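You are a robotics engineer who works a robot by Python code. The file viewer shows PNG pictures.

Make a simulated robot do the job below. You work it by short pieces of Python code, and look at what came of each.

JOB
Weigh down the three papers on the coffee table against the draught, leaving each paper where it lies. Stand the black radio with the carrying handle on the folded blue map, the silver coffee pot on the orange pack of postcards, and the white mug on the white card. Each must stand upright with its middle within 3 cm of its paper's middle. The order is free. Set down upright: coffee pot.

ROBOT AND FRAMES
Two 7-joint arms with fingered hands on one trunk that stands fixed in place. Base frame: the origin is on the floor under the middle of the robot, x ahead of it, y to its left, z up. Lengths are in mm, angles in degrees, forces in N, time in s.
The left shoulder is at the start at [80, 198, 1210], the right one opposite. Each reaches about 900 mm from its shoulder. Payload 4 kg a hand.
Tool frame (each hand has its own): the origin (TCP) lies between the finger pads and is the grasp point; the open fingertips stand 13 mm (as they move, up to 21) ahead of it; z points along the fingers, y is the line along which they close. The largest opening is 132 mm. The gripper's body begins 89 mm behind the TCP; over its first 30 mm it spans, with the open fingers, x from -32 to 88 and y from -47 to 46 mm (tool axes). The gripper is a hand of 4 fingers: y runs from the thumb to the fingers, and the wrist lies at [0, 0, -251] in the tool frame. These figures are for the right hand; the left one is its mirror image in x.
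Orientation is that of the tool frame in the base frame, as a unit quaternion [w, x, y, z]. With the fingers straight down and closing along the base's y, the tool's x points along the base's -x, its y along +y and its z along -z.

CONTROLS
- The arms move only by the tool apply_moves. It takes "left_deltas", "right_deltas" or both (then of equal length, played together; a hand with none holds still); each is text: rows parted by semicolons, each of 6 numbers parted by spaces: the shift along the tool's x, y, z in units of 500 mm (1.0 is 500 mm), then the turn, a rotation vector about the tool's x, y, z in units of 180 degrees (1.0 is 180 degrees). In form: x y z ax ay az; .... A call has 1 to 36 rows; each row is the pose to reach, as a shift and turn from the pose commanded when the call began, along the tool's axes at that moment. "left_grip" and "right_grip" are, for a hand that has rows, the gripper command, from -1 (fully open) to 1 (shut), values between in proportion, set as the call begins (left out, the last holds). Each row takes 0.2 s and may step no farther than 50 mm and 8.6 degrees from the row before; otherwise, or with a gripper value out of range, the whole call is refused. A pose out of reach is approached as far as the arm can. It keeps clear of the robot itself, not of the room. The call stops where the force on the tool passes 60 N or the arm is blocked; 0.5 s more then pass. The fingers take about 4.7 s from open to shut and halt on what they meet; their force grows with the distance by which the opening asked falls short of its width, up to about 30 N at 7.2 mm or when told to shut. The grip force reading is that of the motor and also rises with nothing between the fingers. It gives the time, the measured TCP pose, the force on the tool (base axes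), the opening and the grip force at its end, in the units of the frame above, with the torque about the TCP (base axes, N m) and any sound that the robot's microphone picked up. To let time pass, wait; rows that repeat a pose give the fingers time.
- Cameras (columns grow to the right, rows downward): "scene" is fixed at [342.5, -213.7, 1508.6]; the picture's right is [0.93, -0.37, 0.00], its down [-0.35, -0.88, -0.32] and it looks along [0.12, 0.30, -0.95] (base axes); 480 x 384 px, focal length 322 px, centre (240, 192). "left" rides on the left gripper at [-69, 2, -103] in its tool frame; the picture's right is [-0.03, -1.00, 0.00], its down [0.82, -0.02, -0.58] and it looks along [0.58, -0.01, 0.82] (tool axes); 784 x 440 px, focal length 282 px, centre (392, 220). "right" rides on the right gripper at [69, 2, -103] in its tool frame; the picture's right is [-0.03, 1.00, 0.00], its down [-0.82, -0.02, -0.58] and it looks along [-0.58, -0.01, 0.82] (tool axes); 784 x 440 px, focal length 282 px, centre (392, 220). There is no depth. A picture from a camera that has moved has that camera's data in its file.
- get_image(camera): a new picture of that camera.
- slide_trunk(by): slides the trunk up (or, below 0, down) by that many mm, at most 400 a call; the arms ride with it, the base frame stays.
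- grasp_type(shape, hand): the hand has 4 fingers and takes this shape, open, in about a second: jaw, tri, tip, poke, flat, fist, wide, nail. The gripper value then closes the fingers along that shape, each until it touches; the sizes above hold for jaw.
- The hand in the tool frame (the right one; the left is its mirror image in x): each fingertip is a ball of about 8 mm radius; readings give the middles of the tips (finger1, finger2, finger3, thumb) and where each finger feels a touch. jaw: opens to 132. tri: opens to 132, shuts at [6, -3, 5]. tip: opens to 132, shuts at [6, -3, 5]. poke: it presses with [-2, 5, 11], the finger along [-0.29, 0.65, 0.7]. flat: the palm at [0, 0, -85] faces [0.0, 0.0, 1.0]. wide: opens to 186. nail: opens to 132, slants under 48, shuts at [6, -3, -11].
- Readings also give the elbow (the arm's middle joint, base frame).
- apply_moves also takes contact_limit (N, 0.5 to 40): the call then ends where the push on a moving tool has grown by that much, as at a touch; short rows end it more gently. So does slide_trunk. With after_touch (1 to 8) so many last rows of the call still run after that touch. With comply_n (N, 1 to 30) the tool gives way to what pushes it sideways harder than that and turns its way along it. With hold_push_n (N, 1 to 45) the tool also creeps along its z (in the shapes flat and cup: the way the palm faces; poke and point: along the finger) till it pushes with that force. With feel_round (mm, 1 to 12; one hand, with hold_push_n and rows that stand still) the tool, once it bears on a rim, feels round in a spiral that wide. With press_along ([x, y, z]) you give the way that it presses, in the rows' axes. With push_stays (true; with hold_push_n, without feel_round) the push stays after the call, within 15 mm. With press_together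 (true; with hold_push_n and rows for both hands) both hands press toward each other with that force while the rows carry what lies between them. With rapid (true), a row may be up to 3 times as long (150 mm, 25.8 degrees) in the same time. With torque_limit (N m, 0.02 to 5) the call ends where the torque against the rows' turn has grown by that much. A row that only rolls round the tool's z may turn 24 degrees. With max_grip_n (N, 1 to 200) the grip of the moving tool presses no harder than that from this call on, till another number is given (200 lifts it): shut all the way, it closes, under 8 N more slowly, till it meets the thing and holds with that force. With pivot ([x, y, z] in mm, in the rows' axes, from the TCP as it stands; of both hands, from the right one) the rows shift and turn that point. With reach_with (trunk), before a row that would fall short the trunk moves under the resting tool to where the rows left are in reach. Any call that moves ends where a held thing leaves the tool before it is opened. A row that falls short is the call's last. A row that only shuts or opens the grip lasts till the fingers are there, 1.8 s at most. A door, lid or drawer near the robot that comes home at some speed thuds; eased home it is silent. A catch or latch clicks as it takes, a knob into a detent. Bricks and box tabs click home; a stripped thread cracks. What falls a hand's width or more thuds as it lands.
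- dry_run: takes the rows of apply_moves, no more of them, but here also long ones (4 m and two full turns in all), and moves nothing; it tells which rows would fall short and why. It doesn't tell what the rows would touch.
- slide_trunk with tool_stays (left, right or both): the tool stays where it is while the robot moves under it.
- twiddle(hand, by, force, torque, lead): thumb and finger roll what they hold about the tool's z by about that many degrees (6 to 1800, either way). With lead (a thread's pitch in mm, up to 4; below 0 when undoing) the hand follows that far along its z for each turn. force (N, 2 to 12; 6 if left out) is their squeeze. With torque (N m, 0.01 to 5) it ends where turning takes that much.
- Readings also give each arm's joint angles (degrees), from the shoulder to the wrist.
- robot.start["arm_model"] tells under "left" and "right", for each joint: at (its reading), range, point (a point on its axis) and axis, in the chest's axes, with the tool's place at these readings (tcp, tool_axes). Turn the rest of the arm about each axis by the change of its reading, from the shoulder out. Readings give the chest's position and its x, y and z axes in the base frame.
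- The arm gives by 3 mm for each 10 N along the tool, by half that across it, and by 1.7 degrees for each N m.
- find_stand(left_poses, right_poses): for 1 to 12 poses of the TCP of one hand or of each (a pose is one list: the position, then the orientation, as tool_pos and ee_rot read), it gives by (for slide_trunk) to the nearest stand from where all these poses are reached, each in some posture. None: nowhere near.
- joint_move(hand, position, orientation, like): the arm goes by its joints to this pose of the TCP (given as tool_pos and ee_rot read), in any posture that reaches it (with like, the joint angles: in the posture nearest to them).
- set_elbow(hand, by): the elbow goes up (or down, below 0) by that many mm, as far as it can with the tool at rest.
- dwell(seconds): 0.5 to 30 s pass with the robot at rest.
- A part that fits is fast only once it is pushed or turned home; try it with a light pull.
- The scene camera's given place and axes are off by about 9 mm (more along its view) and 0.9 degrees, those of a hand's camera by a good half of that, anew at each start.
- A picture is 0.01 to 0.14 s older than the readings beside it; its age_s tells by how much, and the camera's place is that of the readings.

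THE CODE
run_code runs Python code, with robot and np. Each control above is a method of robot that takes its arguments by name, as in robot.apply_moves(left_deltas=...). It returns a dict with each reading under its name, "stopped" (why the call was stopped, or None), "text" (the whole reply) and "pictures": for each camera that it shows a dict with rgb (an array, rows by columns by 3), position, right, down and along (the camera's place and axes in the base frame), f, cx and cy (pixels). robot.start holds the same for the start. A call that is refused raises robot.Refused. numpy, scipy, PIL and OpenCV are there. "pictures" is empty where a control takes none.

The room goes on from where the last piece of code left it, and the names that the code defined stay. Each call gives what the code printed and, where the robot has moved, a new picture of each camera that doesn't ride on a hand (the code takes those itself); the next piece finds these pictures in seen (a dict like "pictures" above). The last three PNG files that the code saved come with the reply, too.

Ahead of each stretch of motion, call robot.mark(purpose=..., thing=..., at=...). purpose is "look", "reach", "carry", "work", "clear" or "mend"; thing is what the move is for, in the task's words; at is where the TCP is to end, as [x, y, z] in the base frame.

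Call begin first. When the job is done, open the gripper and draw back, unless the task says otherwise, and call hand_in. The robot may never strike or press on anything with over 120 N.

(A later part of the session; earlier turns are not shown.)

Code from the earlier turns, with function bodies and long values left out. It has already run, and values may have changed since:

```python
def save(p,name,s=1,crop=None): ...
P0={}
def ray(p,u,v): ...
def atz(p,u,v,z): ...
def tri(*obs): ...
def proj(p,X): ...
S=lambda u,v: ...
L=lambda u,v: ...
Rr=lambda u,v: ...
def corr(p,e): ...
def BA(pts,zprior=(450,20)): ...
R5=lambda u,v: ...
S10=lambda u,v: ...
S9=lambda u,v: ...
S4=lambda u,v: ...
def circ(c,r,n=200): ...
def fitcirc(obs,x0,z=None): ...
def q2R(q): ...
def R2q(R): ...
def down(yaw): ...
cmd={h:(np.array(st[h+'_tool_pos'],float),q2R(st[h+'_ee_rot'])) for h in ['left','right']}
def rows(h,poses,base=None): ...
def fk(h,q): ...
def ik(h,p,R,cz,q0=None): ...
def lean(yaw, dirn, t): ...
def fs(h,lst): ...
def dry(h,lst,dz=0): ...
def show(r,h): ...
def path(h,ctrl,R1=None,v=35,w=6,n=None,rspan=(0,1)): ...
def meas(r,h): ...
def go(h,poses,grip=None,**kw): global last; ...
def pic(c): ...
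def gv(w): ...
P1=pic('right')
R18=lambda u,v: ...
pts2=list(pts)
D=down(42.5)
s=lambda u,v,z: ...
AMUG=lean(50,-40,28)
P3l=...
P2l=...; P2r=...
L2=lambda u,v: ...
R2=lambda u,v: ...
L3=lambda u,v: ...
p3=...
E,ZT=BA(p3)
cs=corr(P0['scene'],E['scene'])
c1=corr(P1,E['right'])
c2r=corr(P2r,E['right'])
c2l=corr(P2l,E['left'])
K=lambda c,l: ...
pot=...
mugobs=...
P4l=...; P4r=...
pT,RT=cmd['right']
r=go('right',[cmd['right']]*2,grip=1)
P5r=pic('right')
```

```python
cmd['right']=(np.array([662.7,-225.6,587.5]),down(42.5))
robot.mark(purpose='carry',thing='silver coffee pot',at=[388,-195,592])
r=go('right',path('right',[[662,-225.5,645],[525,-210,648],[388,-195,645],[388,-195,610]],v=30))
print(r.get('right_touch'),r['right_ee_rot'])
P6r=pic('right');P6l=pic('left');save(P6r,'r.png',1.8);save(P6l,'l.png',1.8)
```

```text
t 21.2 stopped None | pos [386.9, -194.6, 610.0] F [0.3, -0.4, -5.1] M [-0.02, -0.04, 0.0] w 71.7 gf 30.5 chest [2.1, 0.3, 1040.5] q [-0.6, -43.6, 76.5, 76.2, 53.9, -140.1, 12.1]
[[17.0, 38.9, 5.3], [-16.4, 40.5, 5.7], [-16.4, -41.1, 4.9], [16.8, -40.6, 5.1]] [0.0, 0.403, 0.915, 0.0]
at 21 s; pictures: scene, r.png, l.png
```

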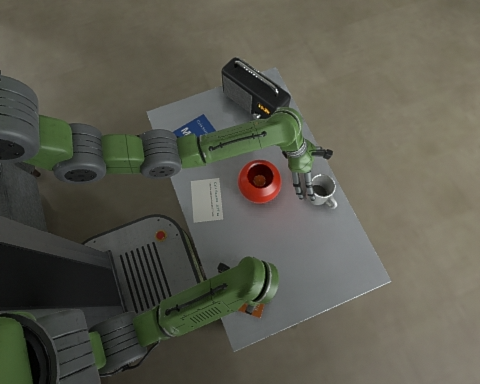

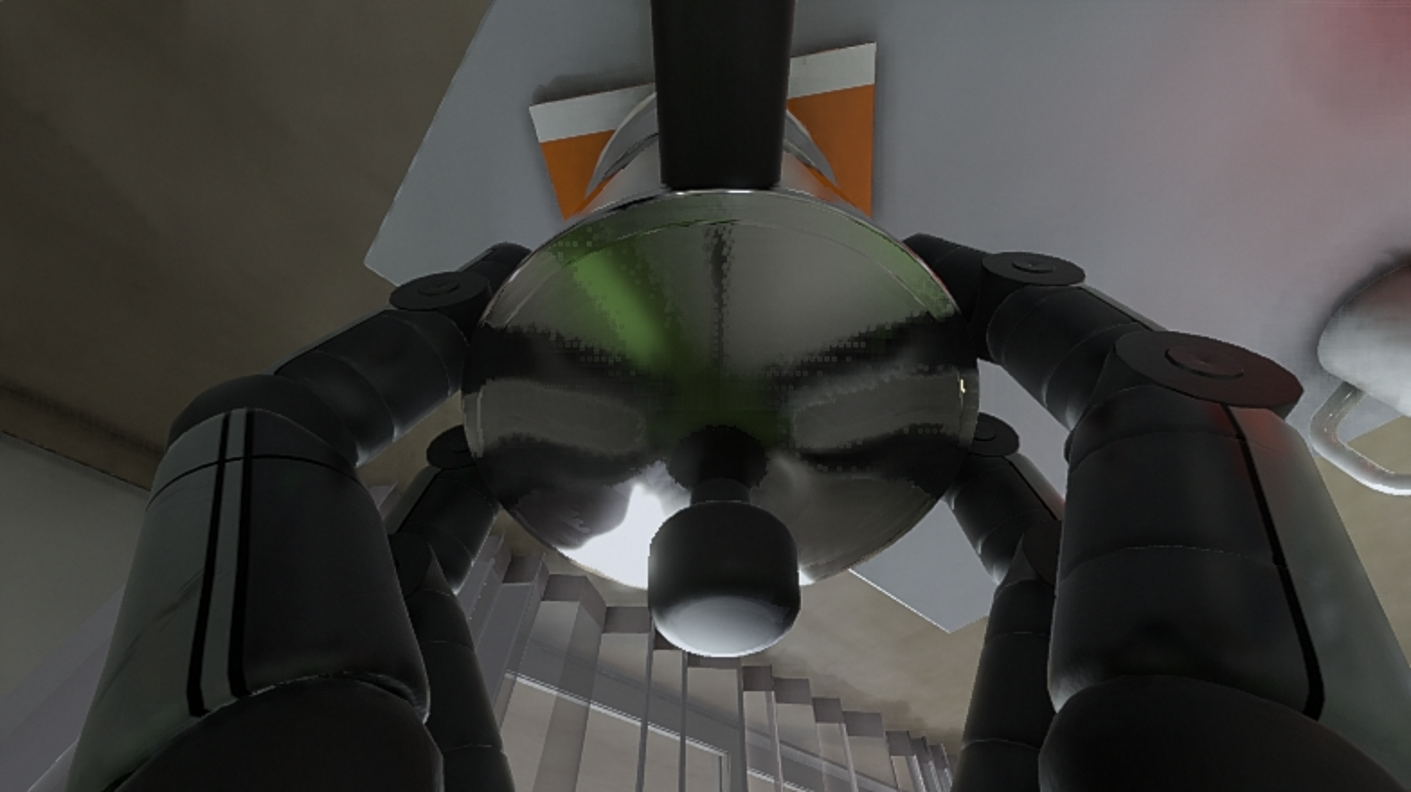

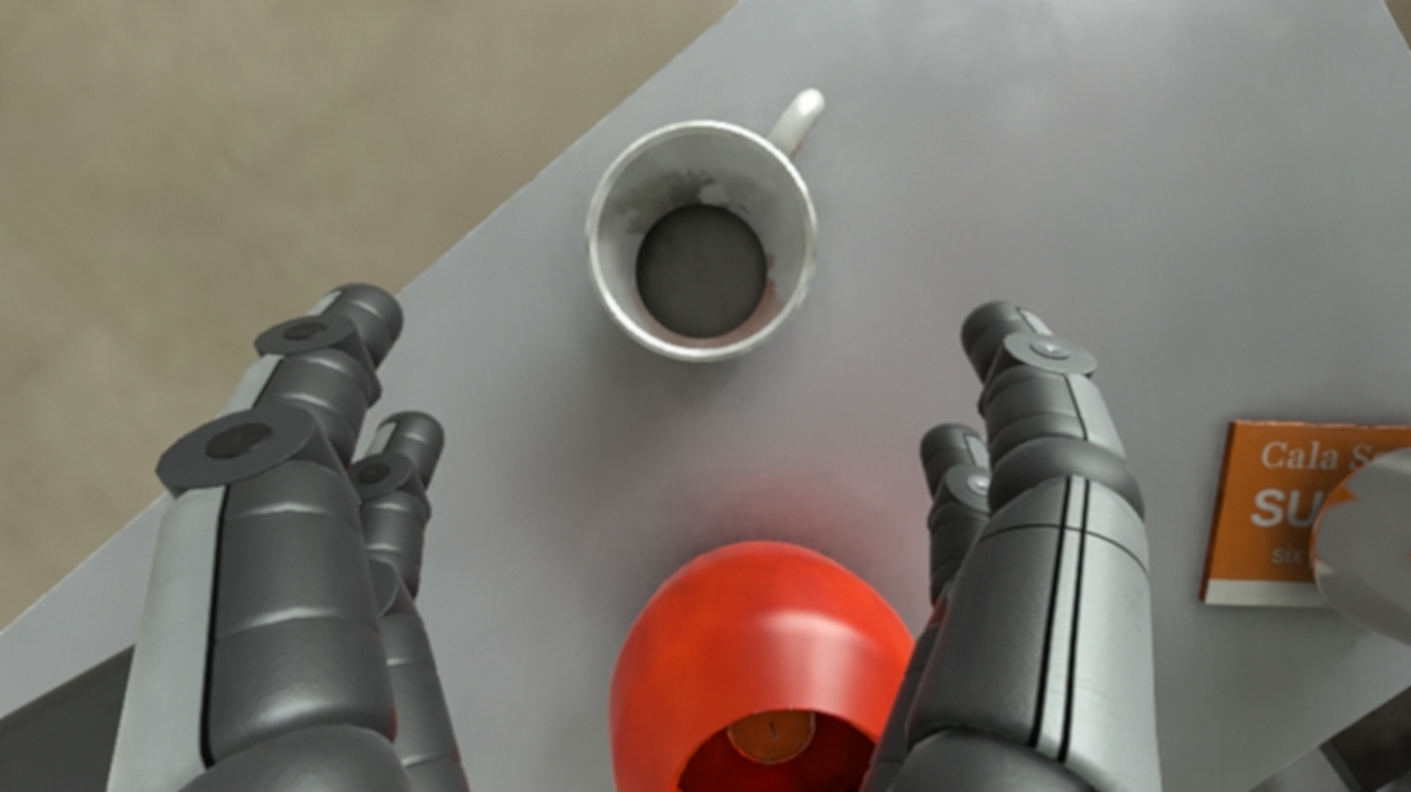

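```python
c=corr(P6r,E['right']);a,b=[atz(*o,454) for o in K(c,[(528,107),(876,42)])]
u=(b-a)/np.linalg.norm(b-a);mid=(a+b)/2+52.5*np.array([u[1],-u[0],0]);print(a,b,mid)
robot.mark(purpose='carry',thing='silver coffee pot',at=[388,-195,592])
r=go('right',[(np.array([388,-195,z]),D) for z in [605,601,598,596,594,592,590,588,586]],contact_limit=3)
P7r=pic('right');save(P7r,'r.png',1.4)
```

```text
[ 300.55414334 -217.23179958  454.        ] [ 396.561356   -102.31344551  454.        ] [ 388.84762337 -193.43233255  454.        ]
t 23.4 stopped stopped in row 8 (right hand): the force on the tool changed by as much as was asked; the commanded pose now lies on the row's line, as far along as the tool got | pos [386.2, -194.0, 592.9] F [-0.2, -0.2, -4.1] M [0.03, -0.07, 0.05] w 71.9 gf 30.1 chest [1.9, 0.4, 1040.5] q [-0.8, -42.3, 72.8, 76.7, 51.1, -136.3, 9.5]
at 23 s; pictures: scene, r.png
```

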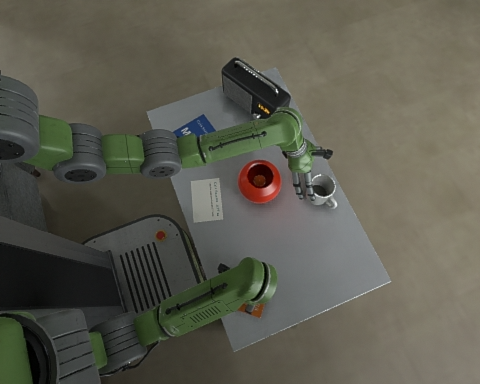

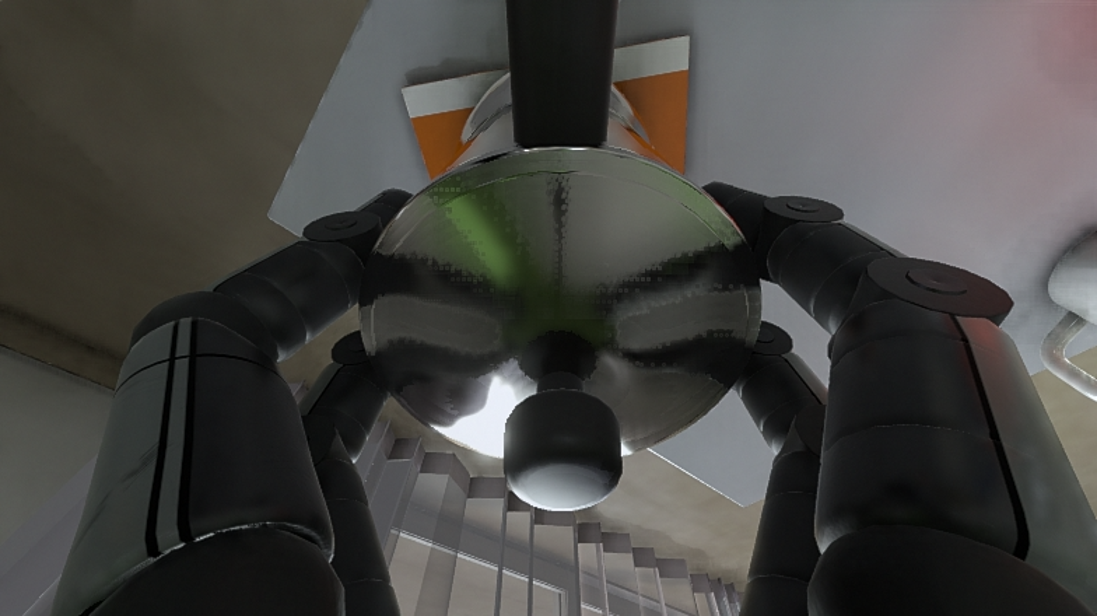

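```python
robot.mark(purpose='clear',thing='silver coffee pot',at=[425,-200,700])
p0,R0=cmd['right']
r=go('right',[(p0+[0,0,-1],R0)],grip=-1)
if r['right_grip_width']>110:
    ps=path('right',[p0+[0,0,85],[425,-200,700]],v=35)
    d=robot.dry_run(right_deltas=rows('right',ps));print(d['text'])
    if 'fall short' not in d['text']: r=go('right',ps)
P8r=pic('right');save(P8r,'r.png',1.8)
P8l=pic('left');save(P8l,'l.png',1.8)
for e in [np.zeros(6),E['left']]:
    a,b=corr(P2l,e),corr(P4l,e)
    print(fitcirc(K(a,[(630,276),(702,202),(774,276),(702,350)])+K(b,[(588,243),(702,123),(817,241),(702,363)]),[719,10,541,40]))
    pT,RT=meas(r,'left');print((proj(corr(P8l,e),pT+RT.apply(r['left_fingertips']))*1.8).round(0).tolist())
show(r,'left')
```

```text
t 24.1 stopped None | pos [388.4, -196.4, 590.7] F [-0.5, -0.1, 0.4] M [0.02, 0.0, -0.01] w 77.7 gf 0.1 chest [1.6, 0.5, 1040.6] q [-0.7, -42.1, 72.6, 76.5, 51.0, -136.1, 9.3]
(array([719.2,  11. , 535.9,  41.1]), array([ 0.1,  0.1, -0.3,  0.2, -0.6,  0.4, -0.2,  0.3]))
[[384.0, 295.0], [428.0, 417.0], [970.0, 432.0], [1024.0, 311.0]]
(array([719.8,  10. , 538.8,  40.3]), array([ 0.2, -0.3,  0. ,  0.9, -0.6,  0.7, -0.4, -0.5]))
[[379.0, 305.0], [424.0, 426.0], [968.0, 446.0], [1024.0, 329.0]]
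t 24.1 stopped None | pos [686.0, 36.5, 597.6] F [0.2, 0.4, 0.5] M [-0.02, -0.03, 0.0] w 131.8 gf 0.0 chest [1.6, 0.5, 1040.6] q [-9.5, 20.1, 32.1, 46.9, 40.2, -89.0, 85.0]
at 25 s; pictures: scene, r.png, l.png
```

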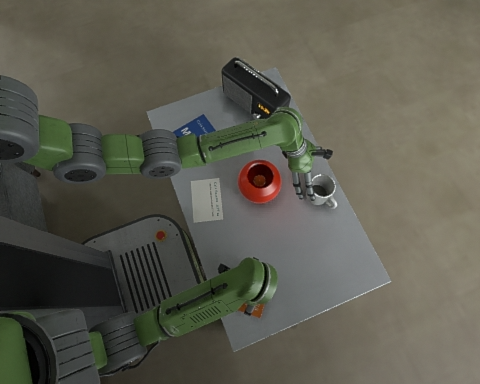

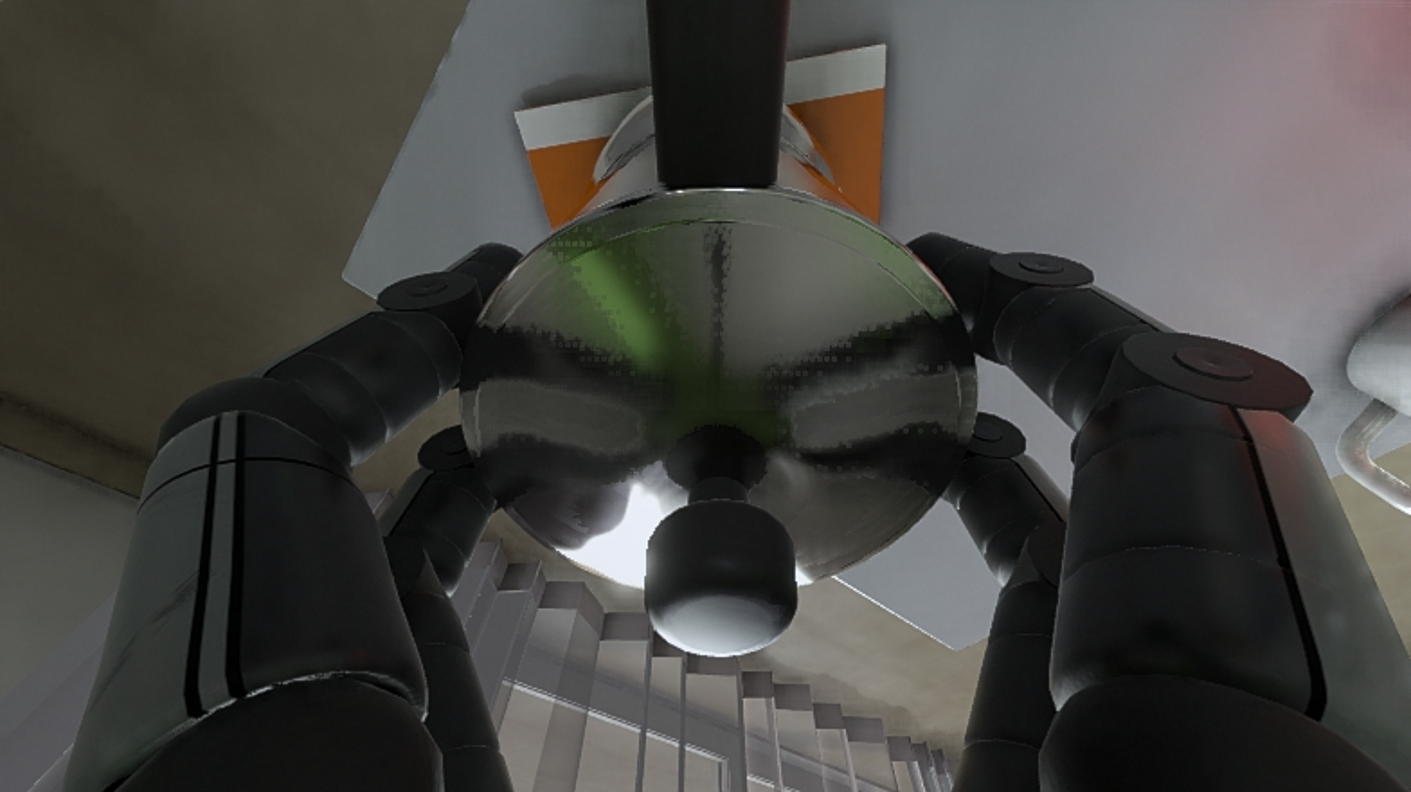

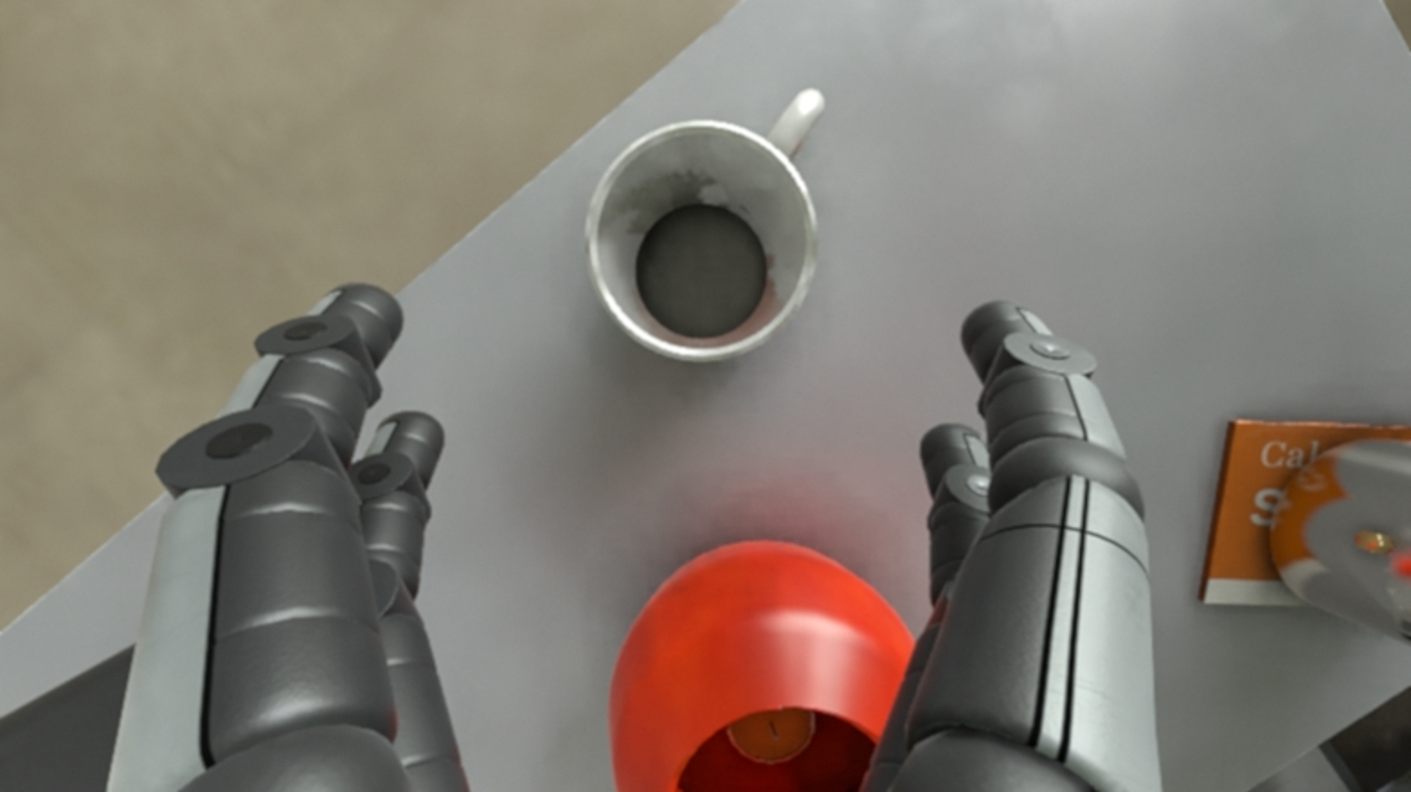

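```python
import re,time,ast
def gap(h):
    t=robot.dry_run(**{h+'_deltas':'0 0 0 0 0 0'})['text']
    T=np.array(ast.literal_eval(re.search(h+r' fingertips.*?: (\[\[.*\]\])',t).group(1)));return np.linalg.norm(T[:2].mean(0)-T[2:].mean(0))-16
g=gap('right');print(g)
if g>115:
    ps=path('right',[p0+[0,0,85],[425,-200,700]],v=35)
    d=robot.dry_run(right_deltas=rows('right',ps));print(d['text'])
    if 'fall short' not in d['text']:
        r=go('right',ps)
        P8r=pic('right');save(P8r,'r.png',1.6)
        zt=AMUG.apply([0,0,1]);G=np.array([719.5,10,507])-5*zt
        ps=path('left',[G],AMUG,v=25)
        d=robot.dry_run(left_deltas=rows('left',ps));print(G,d['text'])
        if 'fall short' not in d['text'] and not r['stopped']:
            robot.mark(purpose='reach',thing='white mug',at=G.round(0).tolist())
            r=go('left',ps,grip=gv(110))
            P9l=pic('left');save(P9l,'l.png',1.8)
```

```text
132.6287320809809
every row is in reach
right fingertips at the last pose, as now bent (base frame): [[469.0, -137.0, 694.0], [493.0, -164.0, 694.0], [383.0, -264.0, 694.0], [359.0, -237.0, 694.0]]
t 26.4 stopped None | pos [425.3, -200.3, 699.2] F [0.3, 0.3, -0.8] M [0.02, -0.02, -0.01] w 131.7 gf 0.1 chest [2.6, -0.7, 1042.6] q [0.4, -37.2, 92.3, 62.5, 72.3, -162.0, 29.5]
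[717.70181959  11.50885252 511.41473796] every row is in reach
left fingertips at the last pose, as now bent (base frame): [[779.0, 57.0, 515.0], [755.0, 77.0, 498.0], [660.0, -36.0, 498.0], [684.0, -56.0, 515.0]]
t 28.1 stopped None | pos [718.5, 11.2, 511.2] F [-0.4, 0.0, 0.2] M [0.0, 0.02, 0.01] w 107.8 gf 0.1 chest [2.8, -0.8, 1042.5] q [-11.5, 43.6, 6.4, 26.6, 32.6, -61.4, 71.0]
at 28 s; pictures: scene, r.png, l.png
```

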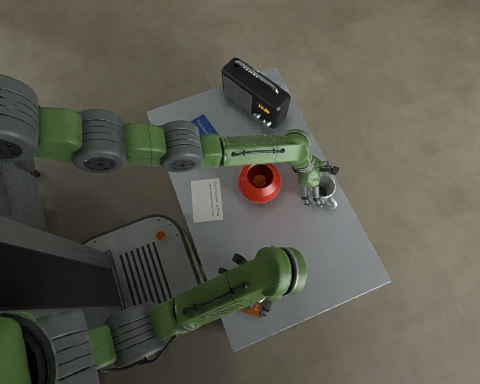

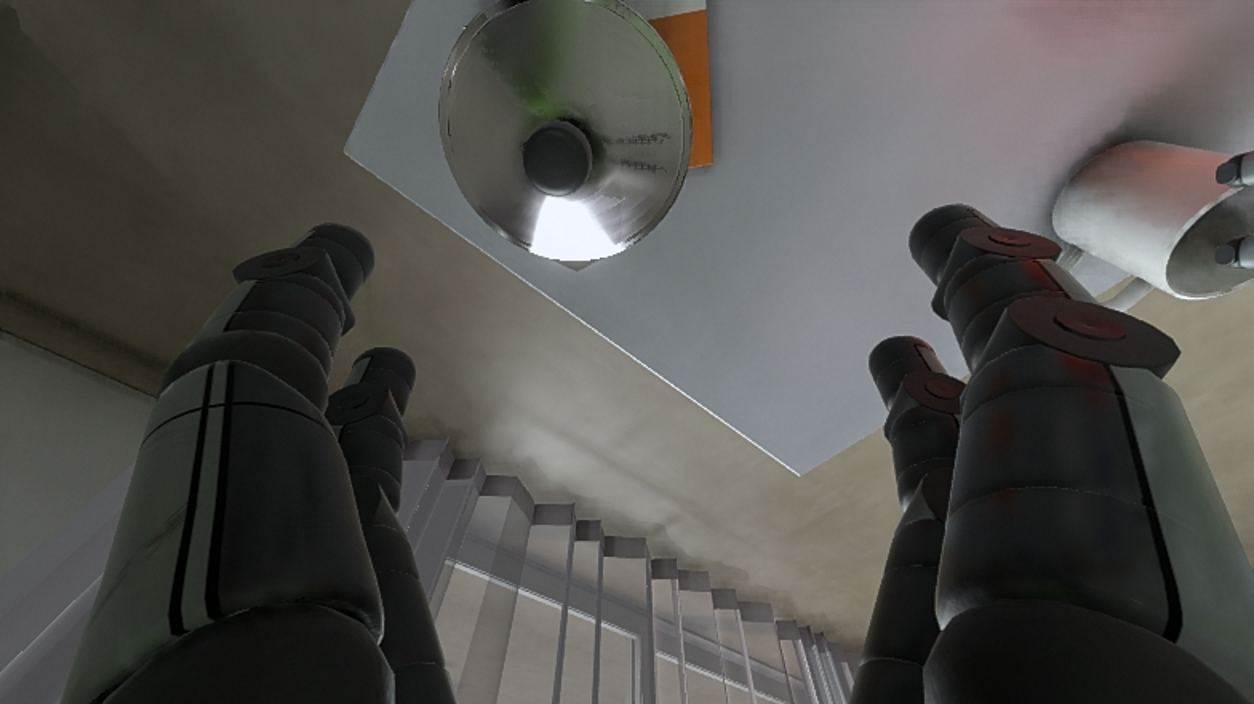

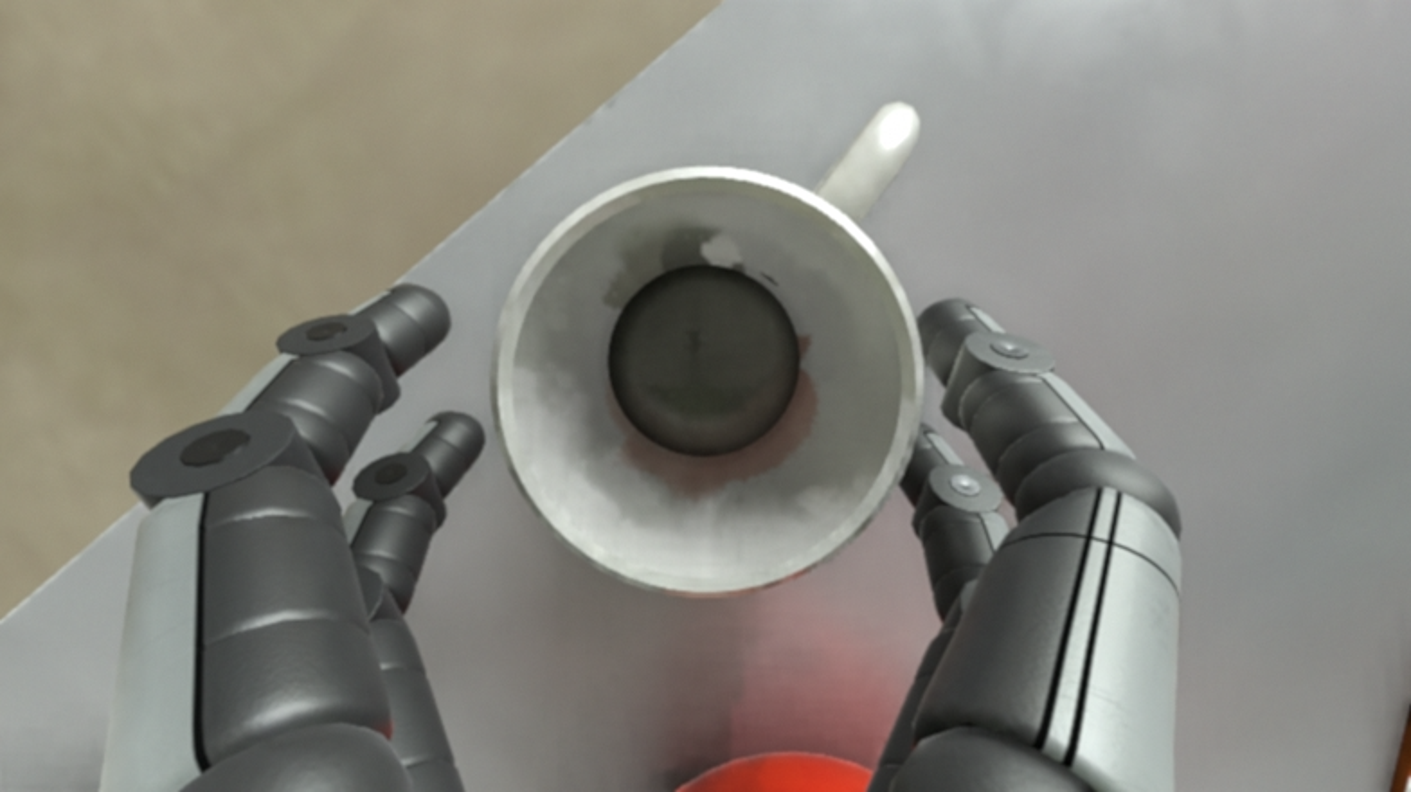

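```python
G=np.array([717.8,7,511.4])
robot.mark(purpose='reach',thing='white mug',at=G.round(0).tolist())
r=go('left',[(G,AMUG)]*9,grip=1,max_grip_n=22)
print(r.get('left_touch'),r['left_fingertips'])
P10l=pic('left');save(P10l,'l.png',1.8)
for dy in [-30,-45,-60]:
    B=lean(50+dy,-40+dy,28);T=np.array([357,135.5,507])-5*B.apply([0,0,1])
    ps=path('left',[G+[0,0,90],[650,25,675],[430,95,675],[T[0],T[1],610],T+[0,0,18]],B,v=32,rspan=(.12,.85))
    print(dy,len(ps),robot.dry_run(left_deltas=rows('left',ps+[(T,B),(T-100*B.apply([0,0,1]),B)]))['text'].split('\n')[0])
    q=r['left_joint angles']
    for p,R in ps:q,e=ik('left',p,R,1042,q)
    print(q.round(0),fk('left',q)[0][2:6].round(0).tolist())
print([(round(np.linalg.norm(p[:2]-[542,110])),round(p[2]-511+448)) for p,_ in ps])
```

```text
t 30.3 stopped None | pos [717.4, 7.4, 511.1] F [0.0, 0.0, 0.7] M [0.1, 0.01, -0.05] w 67.0 gf 21.8 chest [2.9, -0.9, 1042.5] q [-11.8, 44.4, 5.7, 26.0, 32.5, -60.9, 70.6]
[[-18.3, 34.9, 4.6], [17.2, 33.1, 6.0], [16.1, -38.2, 6.1], [-17.6, -37.4, 3.6]] [[-18.4, 40.3, 4.8], [18.3, 38.7, 4.8], [17.7, -42.6, 4.9], [-18.7, -43.1, 4.8]]
-30 25 every row is in reach
[  12.  -40.   43.   95.   65. -114.   48.] [[-27.0, 174.0, -128.0], [16.0, 183.0, -294.0], [115.0, 205.0, -318.0], [316.0, 248.0, -291.0]]
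-45 25 every row is in reach
[  12.  -35.   44.   89.   72. -125.   41.] [[-15.0, 177.0, -137.0], [46.0, 190.0, -297.0], [146.0, 212.0, -319.0], [347.0, 255.0, -291.0]]
-60 25 every row is in reach
[  11.  -30.   45.   82.   78. -136.   36.] [[-3.0, 182.0, -146.0], [76.0, 197.0, -298.0], [176.0, 216.0, -320.0], [378.0, 254.0, -291.0]]
[(204, 451), (204, 458), (203, 471), (202, 488), (199, 510), (192, 536), (179, 564), (158, 586), (132, 599), (105, 606), (79, 610), (58, 612), (48, 612), (57, 611), (77, 608), (102, 602), (128, 592), (152, 576), (169, 553), (179, 528), (184, 506), (186, 489), (187, 476), (187, 469), (187, 466)]
at 30 s; pictures: scene, l.png
```

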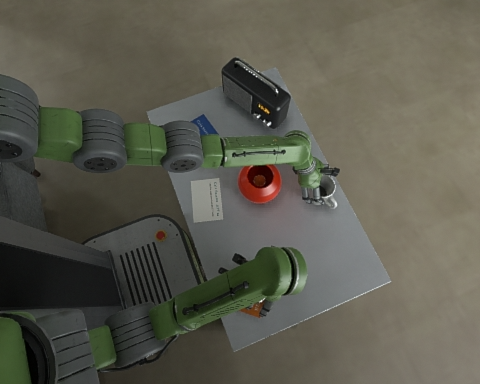

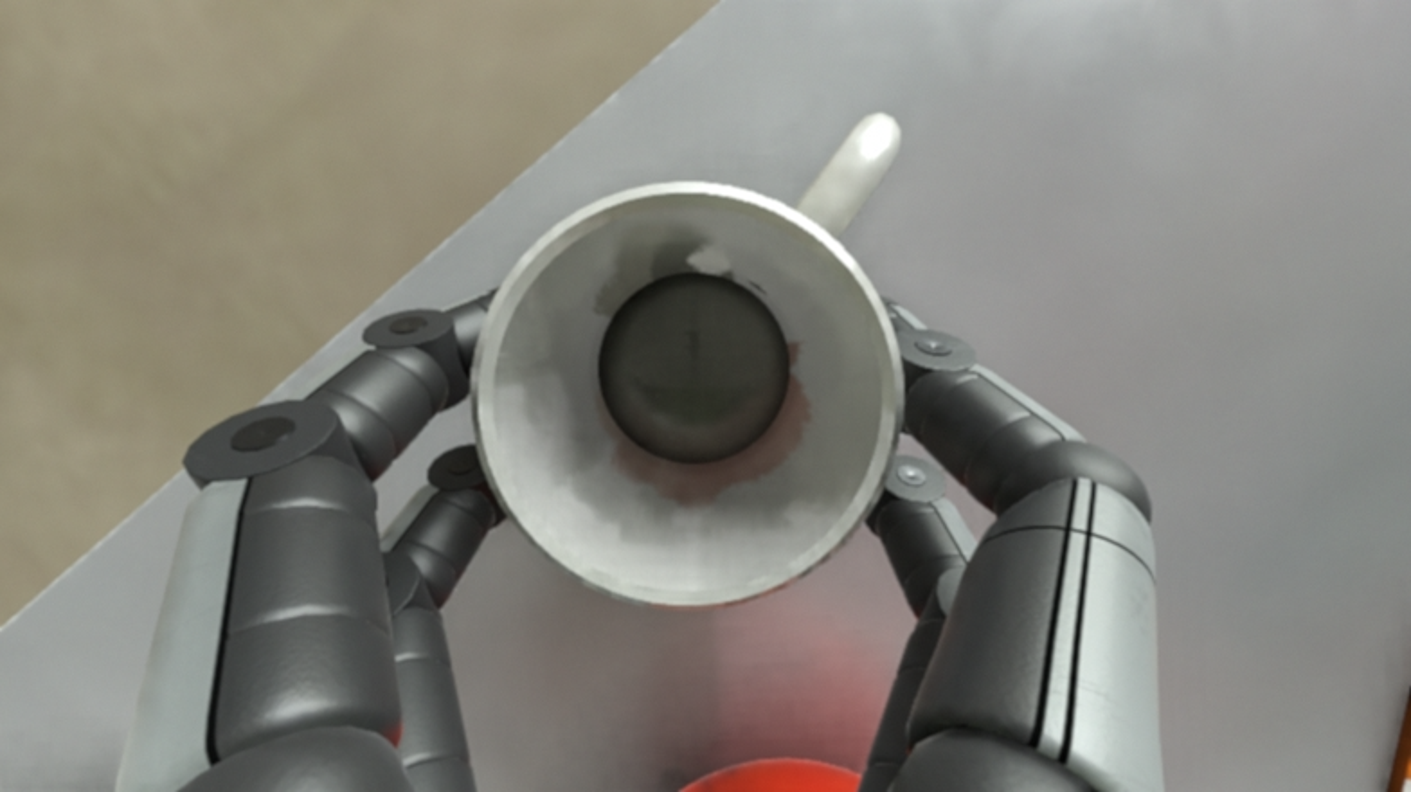

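```python
BM=lean(5,-85,28);TM=np.array([357,135.5,507])-5*BM.apply([0,0,1])+1.5*BM.apply([0,1,0])
ps=path('left',[G+[0,0,90],[650,25,675],[430,95,675],[TM[0],TM[1],610],TM+[0,0,18]],BM,v=32,rspan=(.12,.85))
robot.mark(purpose='carry',thing='white mug',at=TM.round(0).tolist())
r=go('left',ps);print(r.get('left_touch'))
P11l=pic('left');save(P11l,'l.png',1.8)
```

```text
t 35.0 stopped stopped in row 19 (left hand): the arm was blocked (upper arm on the robot's body); the commanded pose is now the measured one | pos [411.4, 112.7, 652.0] F [-0.7, -0.2, -3.2] M [0.04, -0.01, 0.03] w 65.4 gf 21.8 chest [4.4, 1.8, 1036.6] q [5.9, -37.9, 68.2, 85.2, 84.2, -140.3, 70.8]
[[-18.1, 35.2, 3.8], [16.9, 33.5, 5.7], [15.1, -36.8, 5.6], [-18.3, -37.1, 3.4]]
at 35 s; hardest press of base, trunk or arm so far: 45 N; pictures: scene, l.png
```

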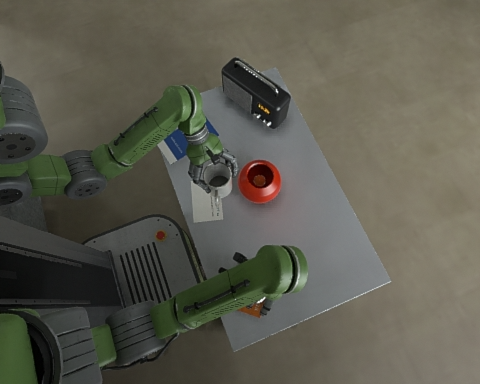

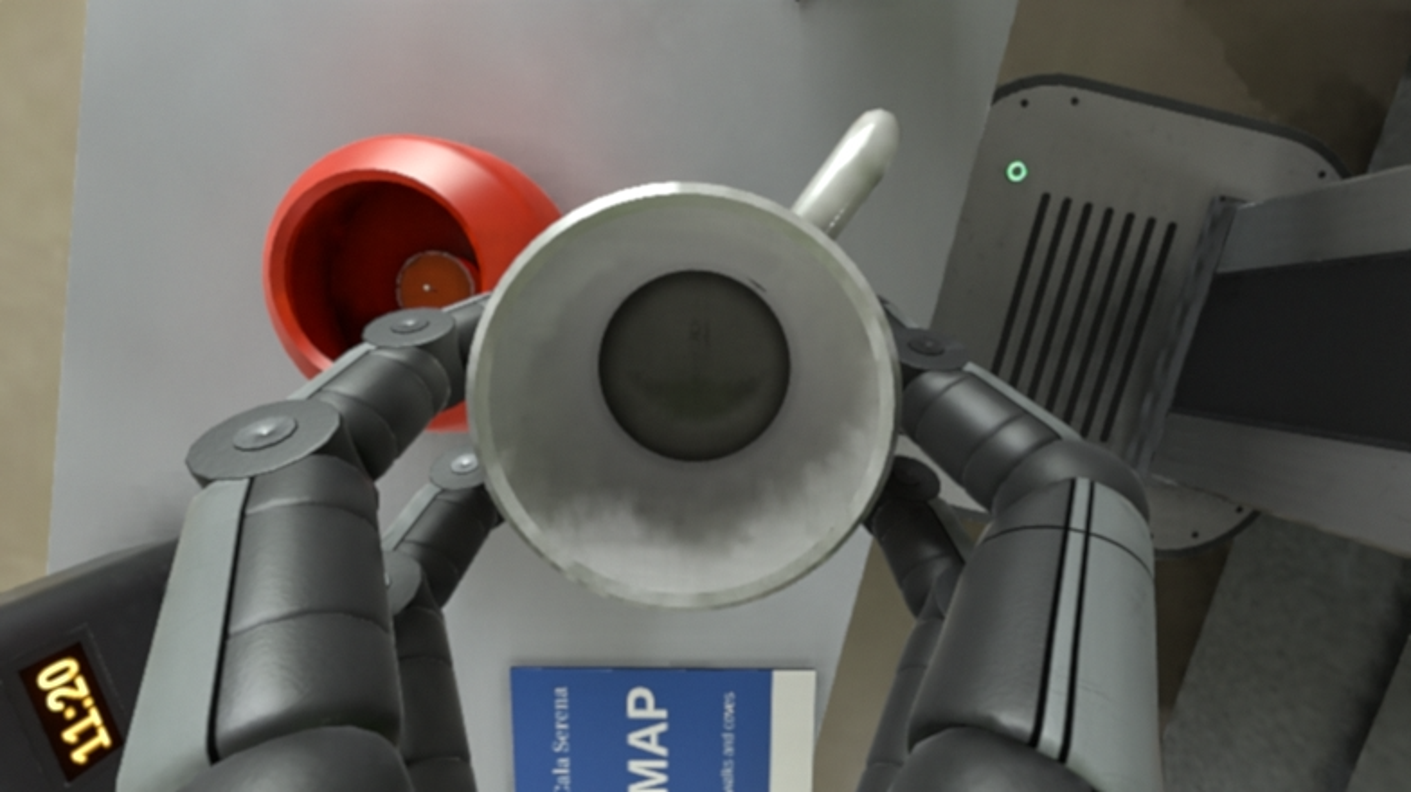

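```python
print(r['text'])
q=r['left_joint angles'];print(fk('left',q)[0].round(0))
for i in range(14,25):
    q,e=ik('left',*ps[i],1040,q);print(i+1,ps[i][0].round(0),q.round(0),fk('left',q)[0][2:4].round(0).tolist())
sc=pic('scene');save(sc,'s.png',5,(0,60,260,384))
print(fk('left',[52.1, -43.8, 68.4, 80.2, 48.6, -132.3, 86.5])[0].round(0))
```

```text
time_s: 35.0
left_tool_pos: [411.4, 112.7, 652.0]
left_ee_rot: [0.192, 0.618, 0.747, -0.153]
left_ft_force: [-0.7, -0.2, -3.2]
left_moment: [0.04, -0.01, 0.03]
left_grip_width: 65.4
left_grip_force: 21.8
left_shape: jaw
left_fingertips: [[-18.4, 40.3, 4.8], [18.3, 38.7, 4.8], [17.8, -40.3, 4.7], [-18.3, -42.5, 5.4]]
left_touch: [[-18.1, 35.2, 3.8], [16.9, 33.5, 5.7], [15.1, -36.8, 5.6], [-18.3, -37.1, 3.4]]
left_joint angles: [5.9, -37.9, 68.2, 85.2, 84.2, -140.3, 70.8]
left_elbow: [91.0, 201.0, 774.5]
right_tool_pos: [427.0, -198.6, 698.1]
right_ee_rot: [-0.001, 0.403, 0.915, -0.001]
right_ft_force: [-0.1, -0.1, 0.4]
right_moment: [0.01, 0.01, 0.0]
right_grip_width: 131.7
right_grip_force: 0.1
right_shape: jaw
right_fingertips: [[18.5, 74.1, 5.2], [-18.1, 74.2, 4.6], [-18.7, -74.5, 4.6], [17.7, -73.6, 5.1]]
right_joint angles: [0.3, -37.9, 94.9, 60.6, 71.8, -161.5, 29.1]
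right_elbow: [137.4, -197.7, 839.5]
left joints allow a turn about the tool's z of: [260.0, -110.0]
the left upper arm leant on something, up to 45 N
trunk travel left (down, up): [-445.0, 395.0]
chest position: [4.4, 1.8, 1036.6]
chest axes: [[1.0, 0.0, -0.0049], [0.0, 1.0, -0.0016], [0.0049, 0.0016, 1.0]]
hardest press of base, trunk or arm so far: 45 N
stops so far: 2
stopped in row 19 (left hand): the arm was blocked (upper arm on the robot's body); the commanded pose is now the measured one
[[  79.  197.  100.]
 [  79.  197.    0.]
 [ -24.  186. -132.]
 [  92.  198. -259.]
 [ 195.  209. -249.]
 [ 381.  228. -160.]
 [ 388.  196. -221.]
 [ 408.  112. -381.]]
15 [470.  84. 671.] [  -0.  -25.   66.   76.   77. -134.   79.] [[7.0, 197.0, -152.0], [145.0, 197.0, -255.0]]
16 [441.  95. 665.] [   2.  -31.   67.   80.   81. -137.   76.] [[-7.0, 194.0, -144.0], [122.0, 199.0, -257.0]]
17 [414. 106. 656.] [   4.  -36.   67.   83.   83. -140.   72.] [[-19.0, 189.0, -136.0], [100.0, 199.0, -260.0]]
18 [391. 118. 639.] [   7.  -39.   66.   86.   85. -141.   67.] [[-26.0, 184.0, -130.0], [81.0, 197.0, -264.0]]
19 [374. 128. 616.] [  10.  -40.   62.   88.   84. -141.   60.] [[-27.0, 179.0, -129.0], [68.0, 195.0, -271.0]]
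20 [365. 134. 591.] [  11.  -39.   57.   89.   81. -137.   54.] [[-25.0, 177.0, -130.0], [58.0, 193.0, -279.0]]
21 [361. 136. 569.] [  12.  -38.   52.   89.   78. -133.   50.] [[-23.0, 176.0, -132.0], [52.0, 192.0, -286.0]]
22 [359. 138. 552.] [  12.  -37.   49.   89.   75. -130.   46.] [[-20.0, 176.0, -134.0], [49.0, 191.0, -291.0]]
23 [358. 138. 539.] [  12.  -36.   47.   89.   74. -127.   43.] [[-17.0, 176.0, -136.0], [48.0, 191.0, -294.0]]
24 [358. 138. 532.] [  12.  -35.   46.   88.   73. -126.   42.] [[-16.0, 177.0, -137.0], [48.0, 190.0, -296.0]]
25 [358. 138. 529.] [  12.  -35.   45.   88.   72. -125.   42.] [[-15.0, 177.0, -137.0], [48.0, 190.0, -296.0]]
[[  79.  197.  100.]
 [  79.  197.    0.]
 [   7.  105. -121.]
 [  71.  187. -259.]
 [ 134.  268. -268.]
 [ 258.  426. -215.]
 [ 258.  427. -285.]
 [ 258.  427. -467.]]
at 35 s; hardest press of base, trunk or arm so far: 45 N; pictures: s.png
```

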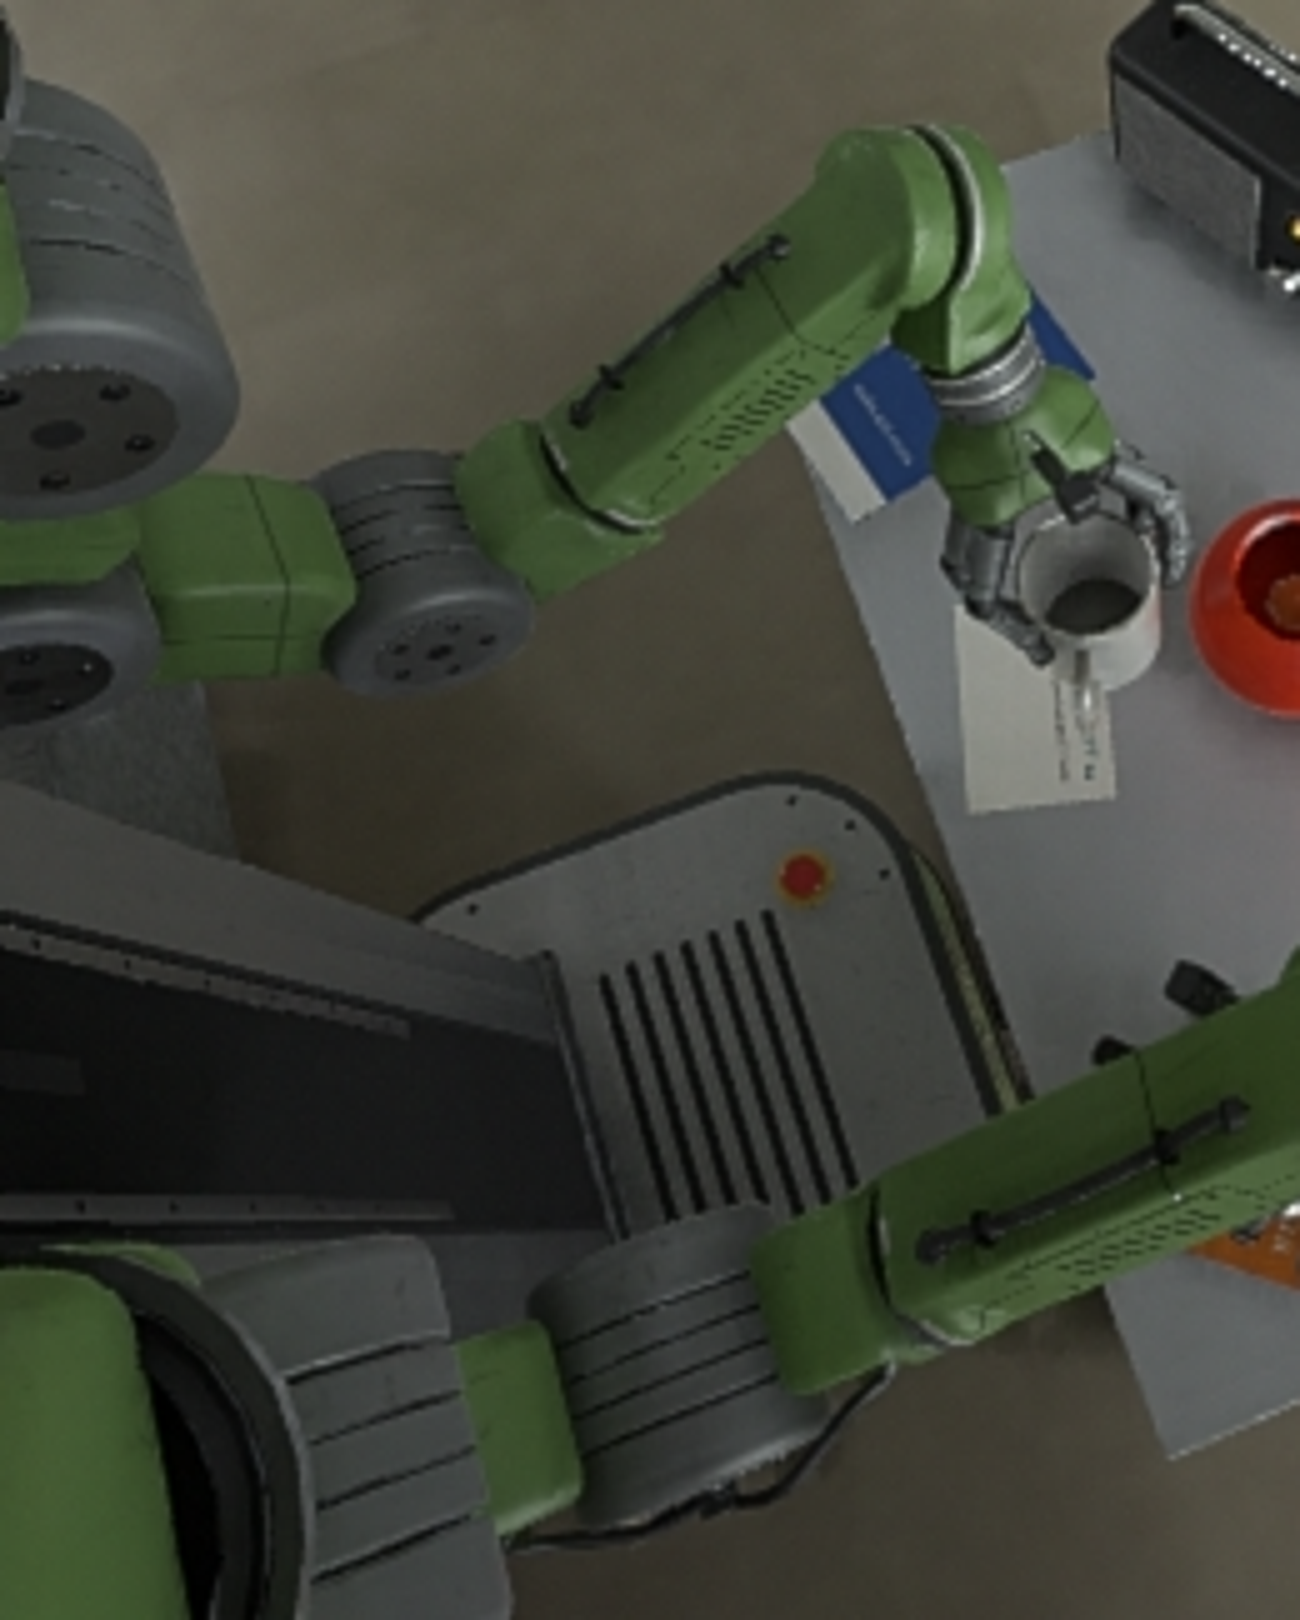

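```python
c11=corr(P11l,E['left'])
print('btn',tri((cs,803/5,60+877/5),(corr(P0['left'],E['left']),845/1.6,214/1.6)))
zb=tri((cs,803/5,60+877/5),(corr(P0['left'],E['left']),845/1.6,214/1.6))[0][2]-15
print('col base',atz(cs,548/5,60+955/5,zb),atz(corr(P3l,E['left']),905/1.8,415/1.8,zb),atz(c11,1215/1.8,200/1.8,zb))
def cdist(q):
    j=fk('left',q)[0][2];return round(float(np.hypot(j[0]+75,max(0,j[1]-132))))
qn=r['left_joint angles'];print('contact',cdist(qn),'near',cdist([52.1,-43.8,68.4,80.2,48.6,-132.3,86.5]),cdist([50.6,-41.6,64.7,83.8,51.5,-136,90.1]))
print(np.degrees((cmd['left'][1]*AMUG.inv()).as_rotvec()))
def sim(ps,cz,q):
    o=[]
    for p,R in ps:q,e=ik('left',np.array(p),R,cz,q);o.append(cdist(q) if e<1 else -round(e))
    return o,q
for dy in [-60,-75,-90]:
    B=lean(50+dy,-40+dy,28);T=np.array([359,135.5,507])-5*B.apply([0,0,1])
    pp=path('left',[[415,120,635],[T[0],T[1],580],T+[0,0,16]],B,v=25,rspan=(0,.75))
    o,q=sim(pp,1038,qn);print(dy,o,q.round(0),robot.dry_run(left_deltas=rows('left',pp+[(T,B)]))['text'].split('\n')[0])
for cz in [1040,1100,1150,1250]:
    for yaw,t in [(26.7,12),(26.7,0),(-30,12),(102,12)]:
        q,e=ik('left',np.array([376,383,625]),lean(yaw,yaw,t),cz,[30,-30,60,78,50,-130,30]);q2,e2=ik('left',np.array([659,426,610]),lean(26.7,26.7,t),cz,[20,30,20,30,30,-100,30]);P,_=fk('left',q2)
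        print(cz,yaw,t,q.round(0),cdist(q),round(e),'pick dist',round(np.linalg.norm(P[5]-P[1])),round(e2))
```

```text
btn (array([137.9, 129.7, 249.2]), [0.5, 0.5])
col base [-70.33491064 148.83691376 234.2       ] [-83.14989596 138.20833946 234.2       ] [ -68.27418704 -147.39918062  234.2       ]
contact 75 near 82 83
[ -0.1074669   -0.65478449 -39.07730695]
-60 [78, 79, 77, 76, 79, 83, 86, 88] [  11.  -30.   46.   82.   78. -136.   36.] every row is in reach
-75 [78, 80, 82, 82, 82, 85, 89, 94, 98, 101, 102] [   8.  -24.   46.   76.   84. -147.   33.] every row is in reach
-90 [78, 79, 81, 83, 85, 87, 88, 90, 93, 97, 102, 106, 109, 112, 114, 114] [   5.  -20.   47.   70.   89. -157.   29.] every row is in reach
1040 26.7 12 [  33.  -38.   65.   87.   48. -129.   41.] 68 0 pick dist 601 0
1040 26.7 0 [  32.  -33.   77.   67.   56. -143.   51.] 79 0 pick dist 647 2
1040 -30 12 [  40.  -29.   62.   83.   69. -144.   -8.] 92 0 pick dist 601 0
1040 102 12 [  24.  -38.   80.   67.   38. -134.  125.] 63 0 pick dist 601 0
1100 26.7 12 [  33.  -35.   55.   86.   40. -116.   33.] 74 0 pick dist 622 0
1100 26.7 0 [  32.  -28.   62.   71.   49. -133.   43.] 91 0 pick dist 647 17
1100 -30 12 [  40.  -26.   51.   84.   59. -130.  -20.] 99 0 pick dist 622 0
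1100 102 12 [  24.  -33.   66.   70.   32. -125.  120.] 76 0 pick dist 622 0
1150 26.7 12 [  33.  -33.   49.   83.   35. -106.   27.] 79 0 pick dist 643 0
1150 26.7 0 [  32.  -24.   52.   70.   42. -122.   37.] 100 0 pick dist 647 33
1150 -30 12 [  40.  -24.   44.   80.   51. -118.  -29.] 103 0 pick dist 643 0
1150 102 12 [  24.  -29.   56.   69.   27. -116.  116.] 86 0 pick dist 643 0
1250 26.7 12 [ 33. -25.  38.  71.  26. -85.  18.] 97 0 pick dist 647 42
1250 26.7 0 [  32.  -16.   38.   61.   31. -100.   26.] 122 0 pick dist 647 73
1250 -30 12 [ 40. -18.  34.  68.  40. -96. -43.] 119 0 pick dist 647 42
1250 102 12 [ 24. -19.  40.  61.  17. -96. 109.] 112 0 pick dist 647 42
at 35 s; hardest press of base, trunk or arm so far: 45 N; pictures: scene
```

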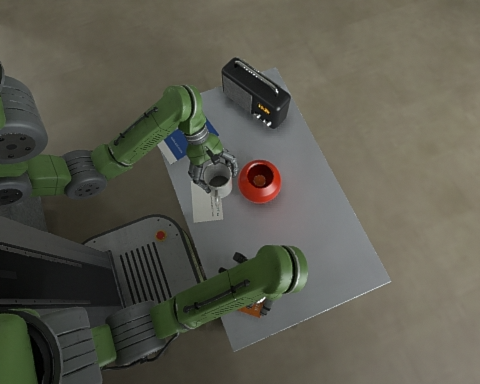

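```python
BM=lean(-25,-115,28);TM=np.array([358,135.5,507])-5*BM.apply([0,0,1])+1.0*BM.apply([0,1,0])
pp=path('left',[[416,116,642],[405,120,630]],BM,w=7.5)
print(sim(pp,1038,qn))
robot.mark(purpose='mend',thing='white mug',at=[405,120,630])
r=go('left',pp);print(cdist(r['left_joint angles']),[l for l in r['text'].split('\n') if 'press' in l or 'leant' in l])
if not r['stopped']:
    r=robot.slide_trunk(by=85,tool_stays='left');print(r['text']);print(cdist(r['left_joint angles']))
    cmd['left']=meas(r,'left');cmd['right']=meas(r,'right')
    pp=path('left',[[TM[0],TM[1],600],TM+[0,0,16]],BM,v=25)
    print(sim(pp,r['chest position'][2],r['left_joint angles']))
P12l=pic('left');save(P12l,'l.png',1.8)
```

```text
([79, 83, 87, 92, 96, 99, 100], array([   4.52684006,  -26.21454656,   73.76543512,   58.66104429,
        101.60289159, -163.69602213,   55.1168644 ]))
t 36.9 stopped None | pos [402.9, 120.1, 631.2] F [-0.2, 0.1, -1.9] M [0.02, 0.0, 0.0] w 65.4 gf 21.5 chest [1.5, 1.2, 1035.3] q [4.5, -28.5, 76.2, 58.8, 100.9, -162.9, 54.5]
95 ['the left upper arm leant on something, up to 44 N', 'hardest press of base, trunk or arm so far: 45 N']
time_s: 38.9
left_tool_pos: [402.7, 119.6, 629.9]
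left_ee_rot: [0.132, 0.818, 0.523, -0.203]
left_ft_force: [0.0, 0.9, -3.6]
left_moment: [0.02, -0.06, 0.02]
left_grip_width: 65.4
left_grip_force: 21.9
left_shape: jaw
left_fingertips: [[-18.4, 40.3, 4.8], [18.3, 38.7, 4.8], [17.8, -40.3, 4.7], [-18.3, -42.5, 5.4]]
left_touch: [[-18.5, 35.1, 3.6], [16.7, 32.5, 4.8], [15.9, -36.5, 5.7], [-16.9, -37.5, 3.1]]
left_joint angles: [4.5, -18.9, 50.2, 68.9, 85.6, -146.8, 37.4]
left_elbow: [142.0, 203.1, 832.4]
right_tool_pos: [426.9, -199.6, 782.7]
right_ee_rot: [0.0, 0.403, 0.915, -0.001]
right_ft_force: [-0.7, -1.0, -0.4]
right_moment: [0.0, 0.01, 0.03]
right_grip_width: 131.7
right_grip_force: 0.1
right_shape: jaw
right_fingertips: [[18.5, 74.1, 5.2], [-18.1, 74.2, 4.6], [-18.7, -74.5, 4.6], [17.7, -73.6, 5.1]]
right_joint angles: [0.3, -38.5, 96.3, 59.5, 71.0, -160.6, 28.2]
right_elbow: [135.8, -198.7, 928.4]
trunk travel left (down, up): [-530.0, 310.0]
chest position: [2.3, 0.6, 1117.6]
chest axes: [[1.0, 0.0, -0.0018], [0.0, 1.0, -0.0001], [0.0018, 0.0001, 1.0]]
hardest press of base, trunk or arm so far: 45 N
stops so far: 2
117
([117, 113, 111, 112, 116, 121, 123], array([   8.0754117 ,  -16.03208807,   30.9128273 ,   71.63729193,
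         68.9224493 , -127.19582721,   13.89441163]))
at 39 s; hardest press of base, trunk or arm so far: 45 N; pictures: scene, l.png
```

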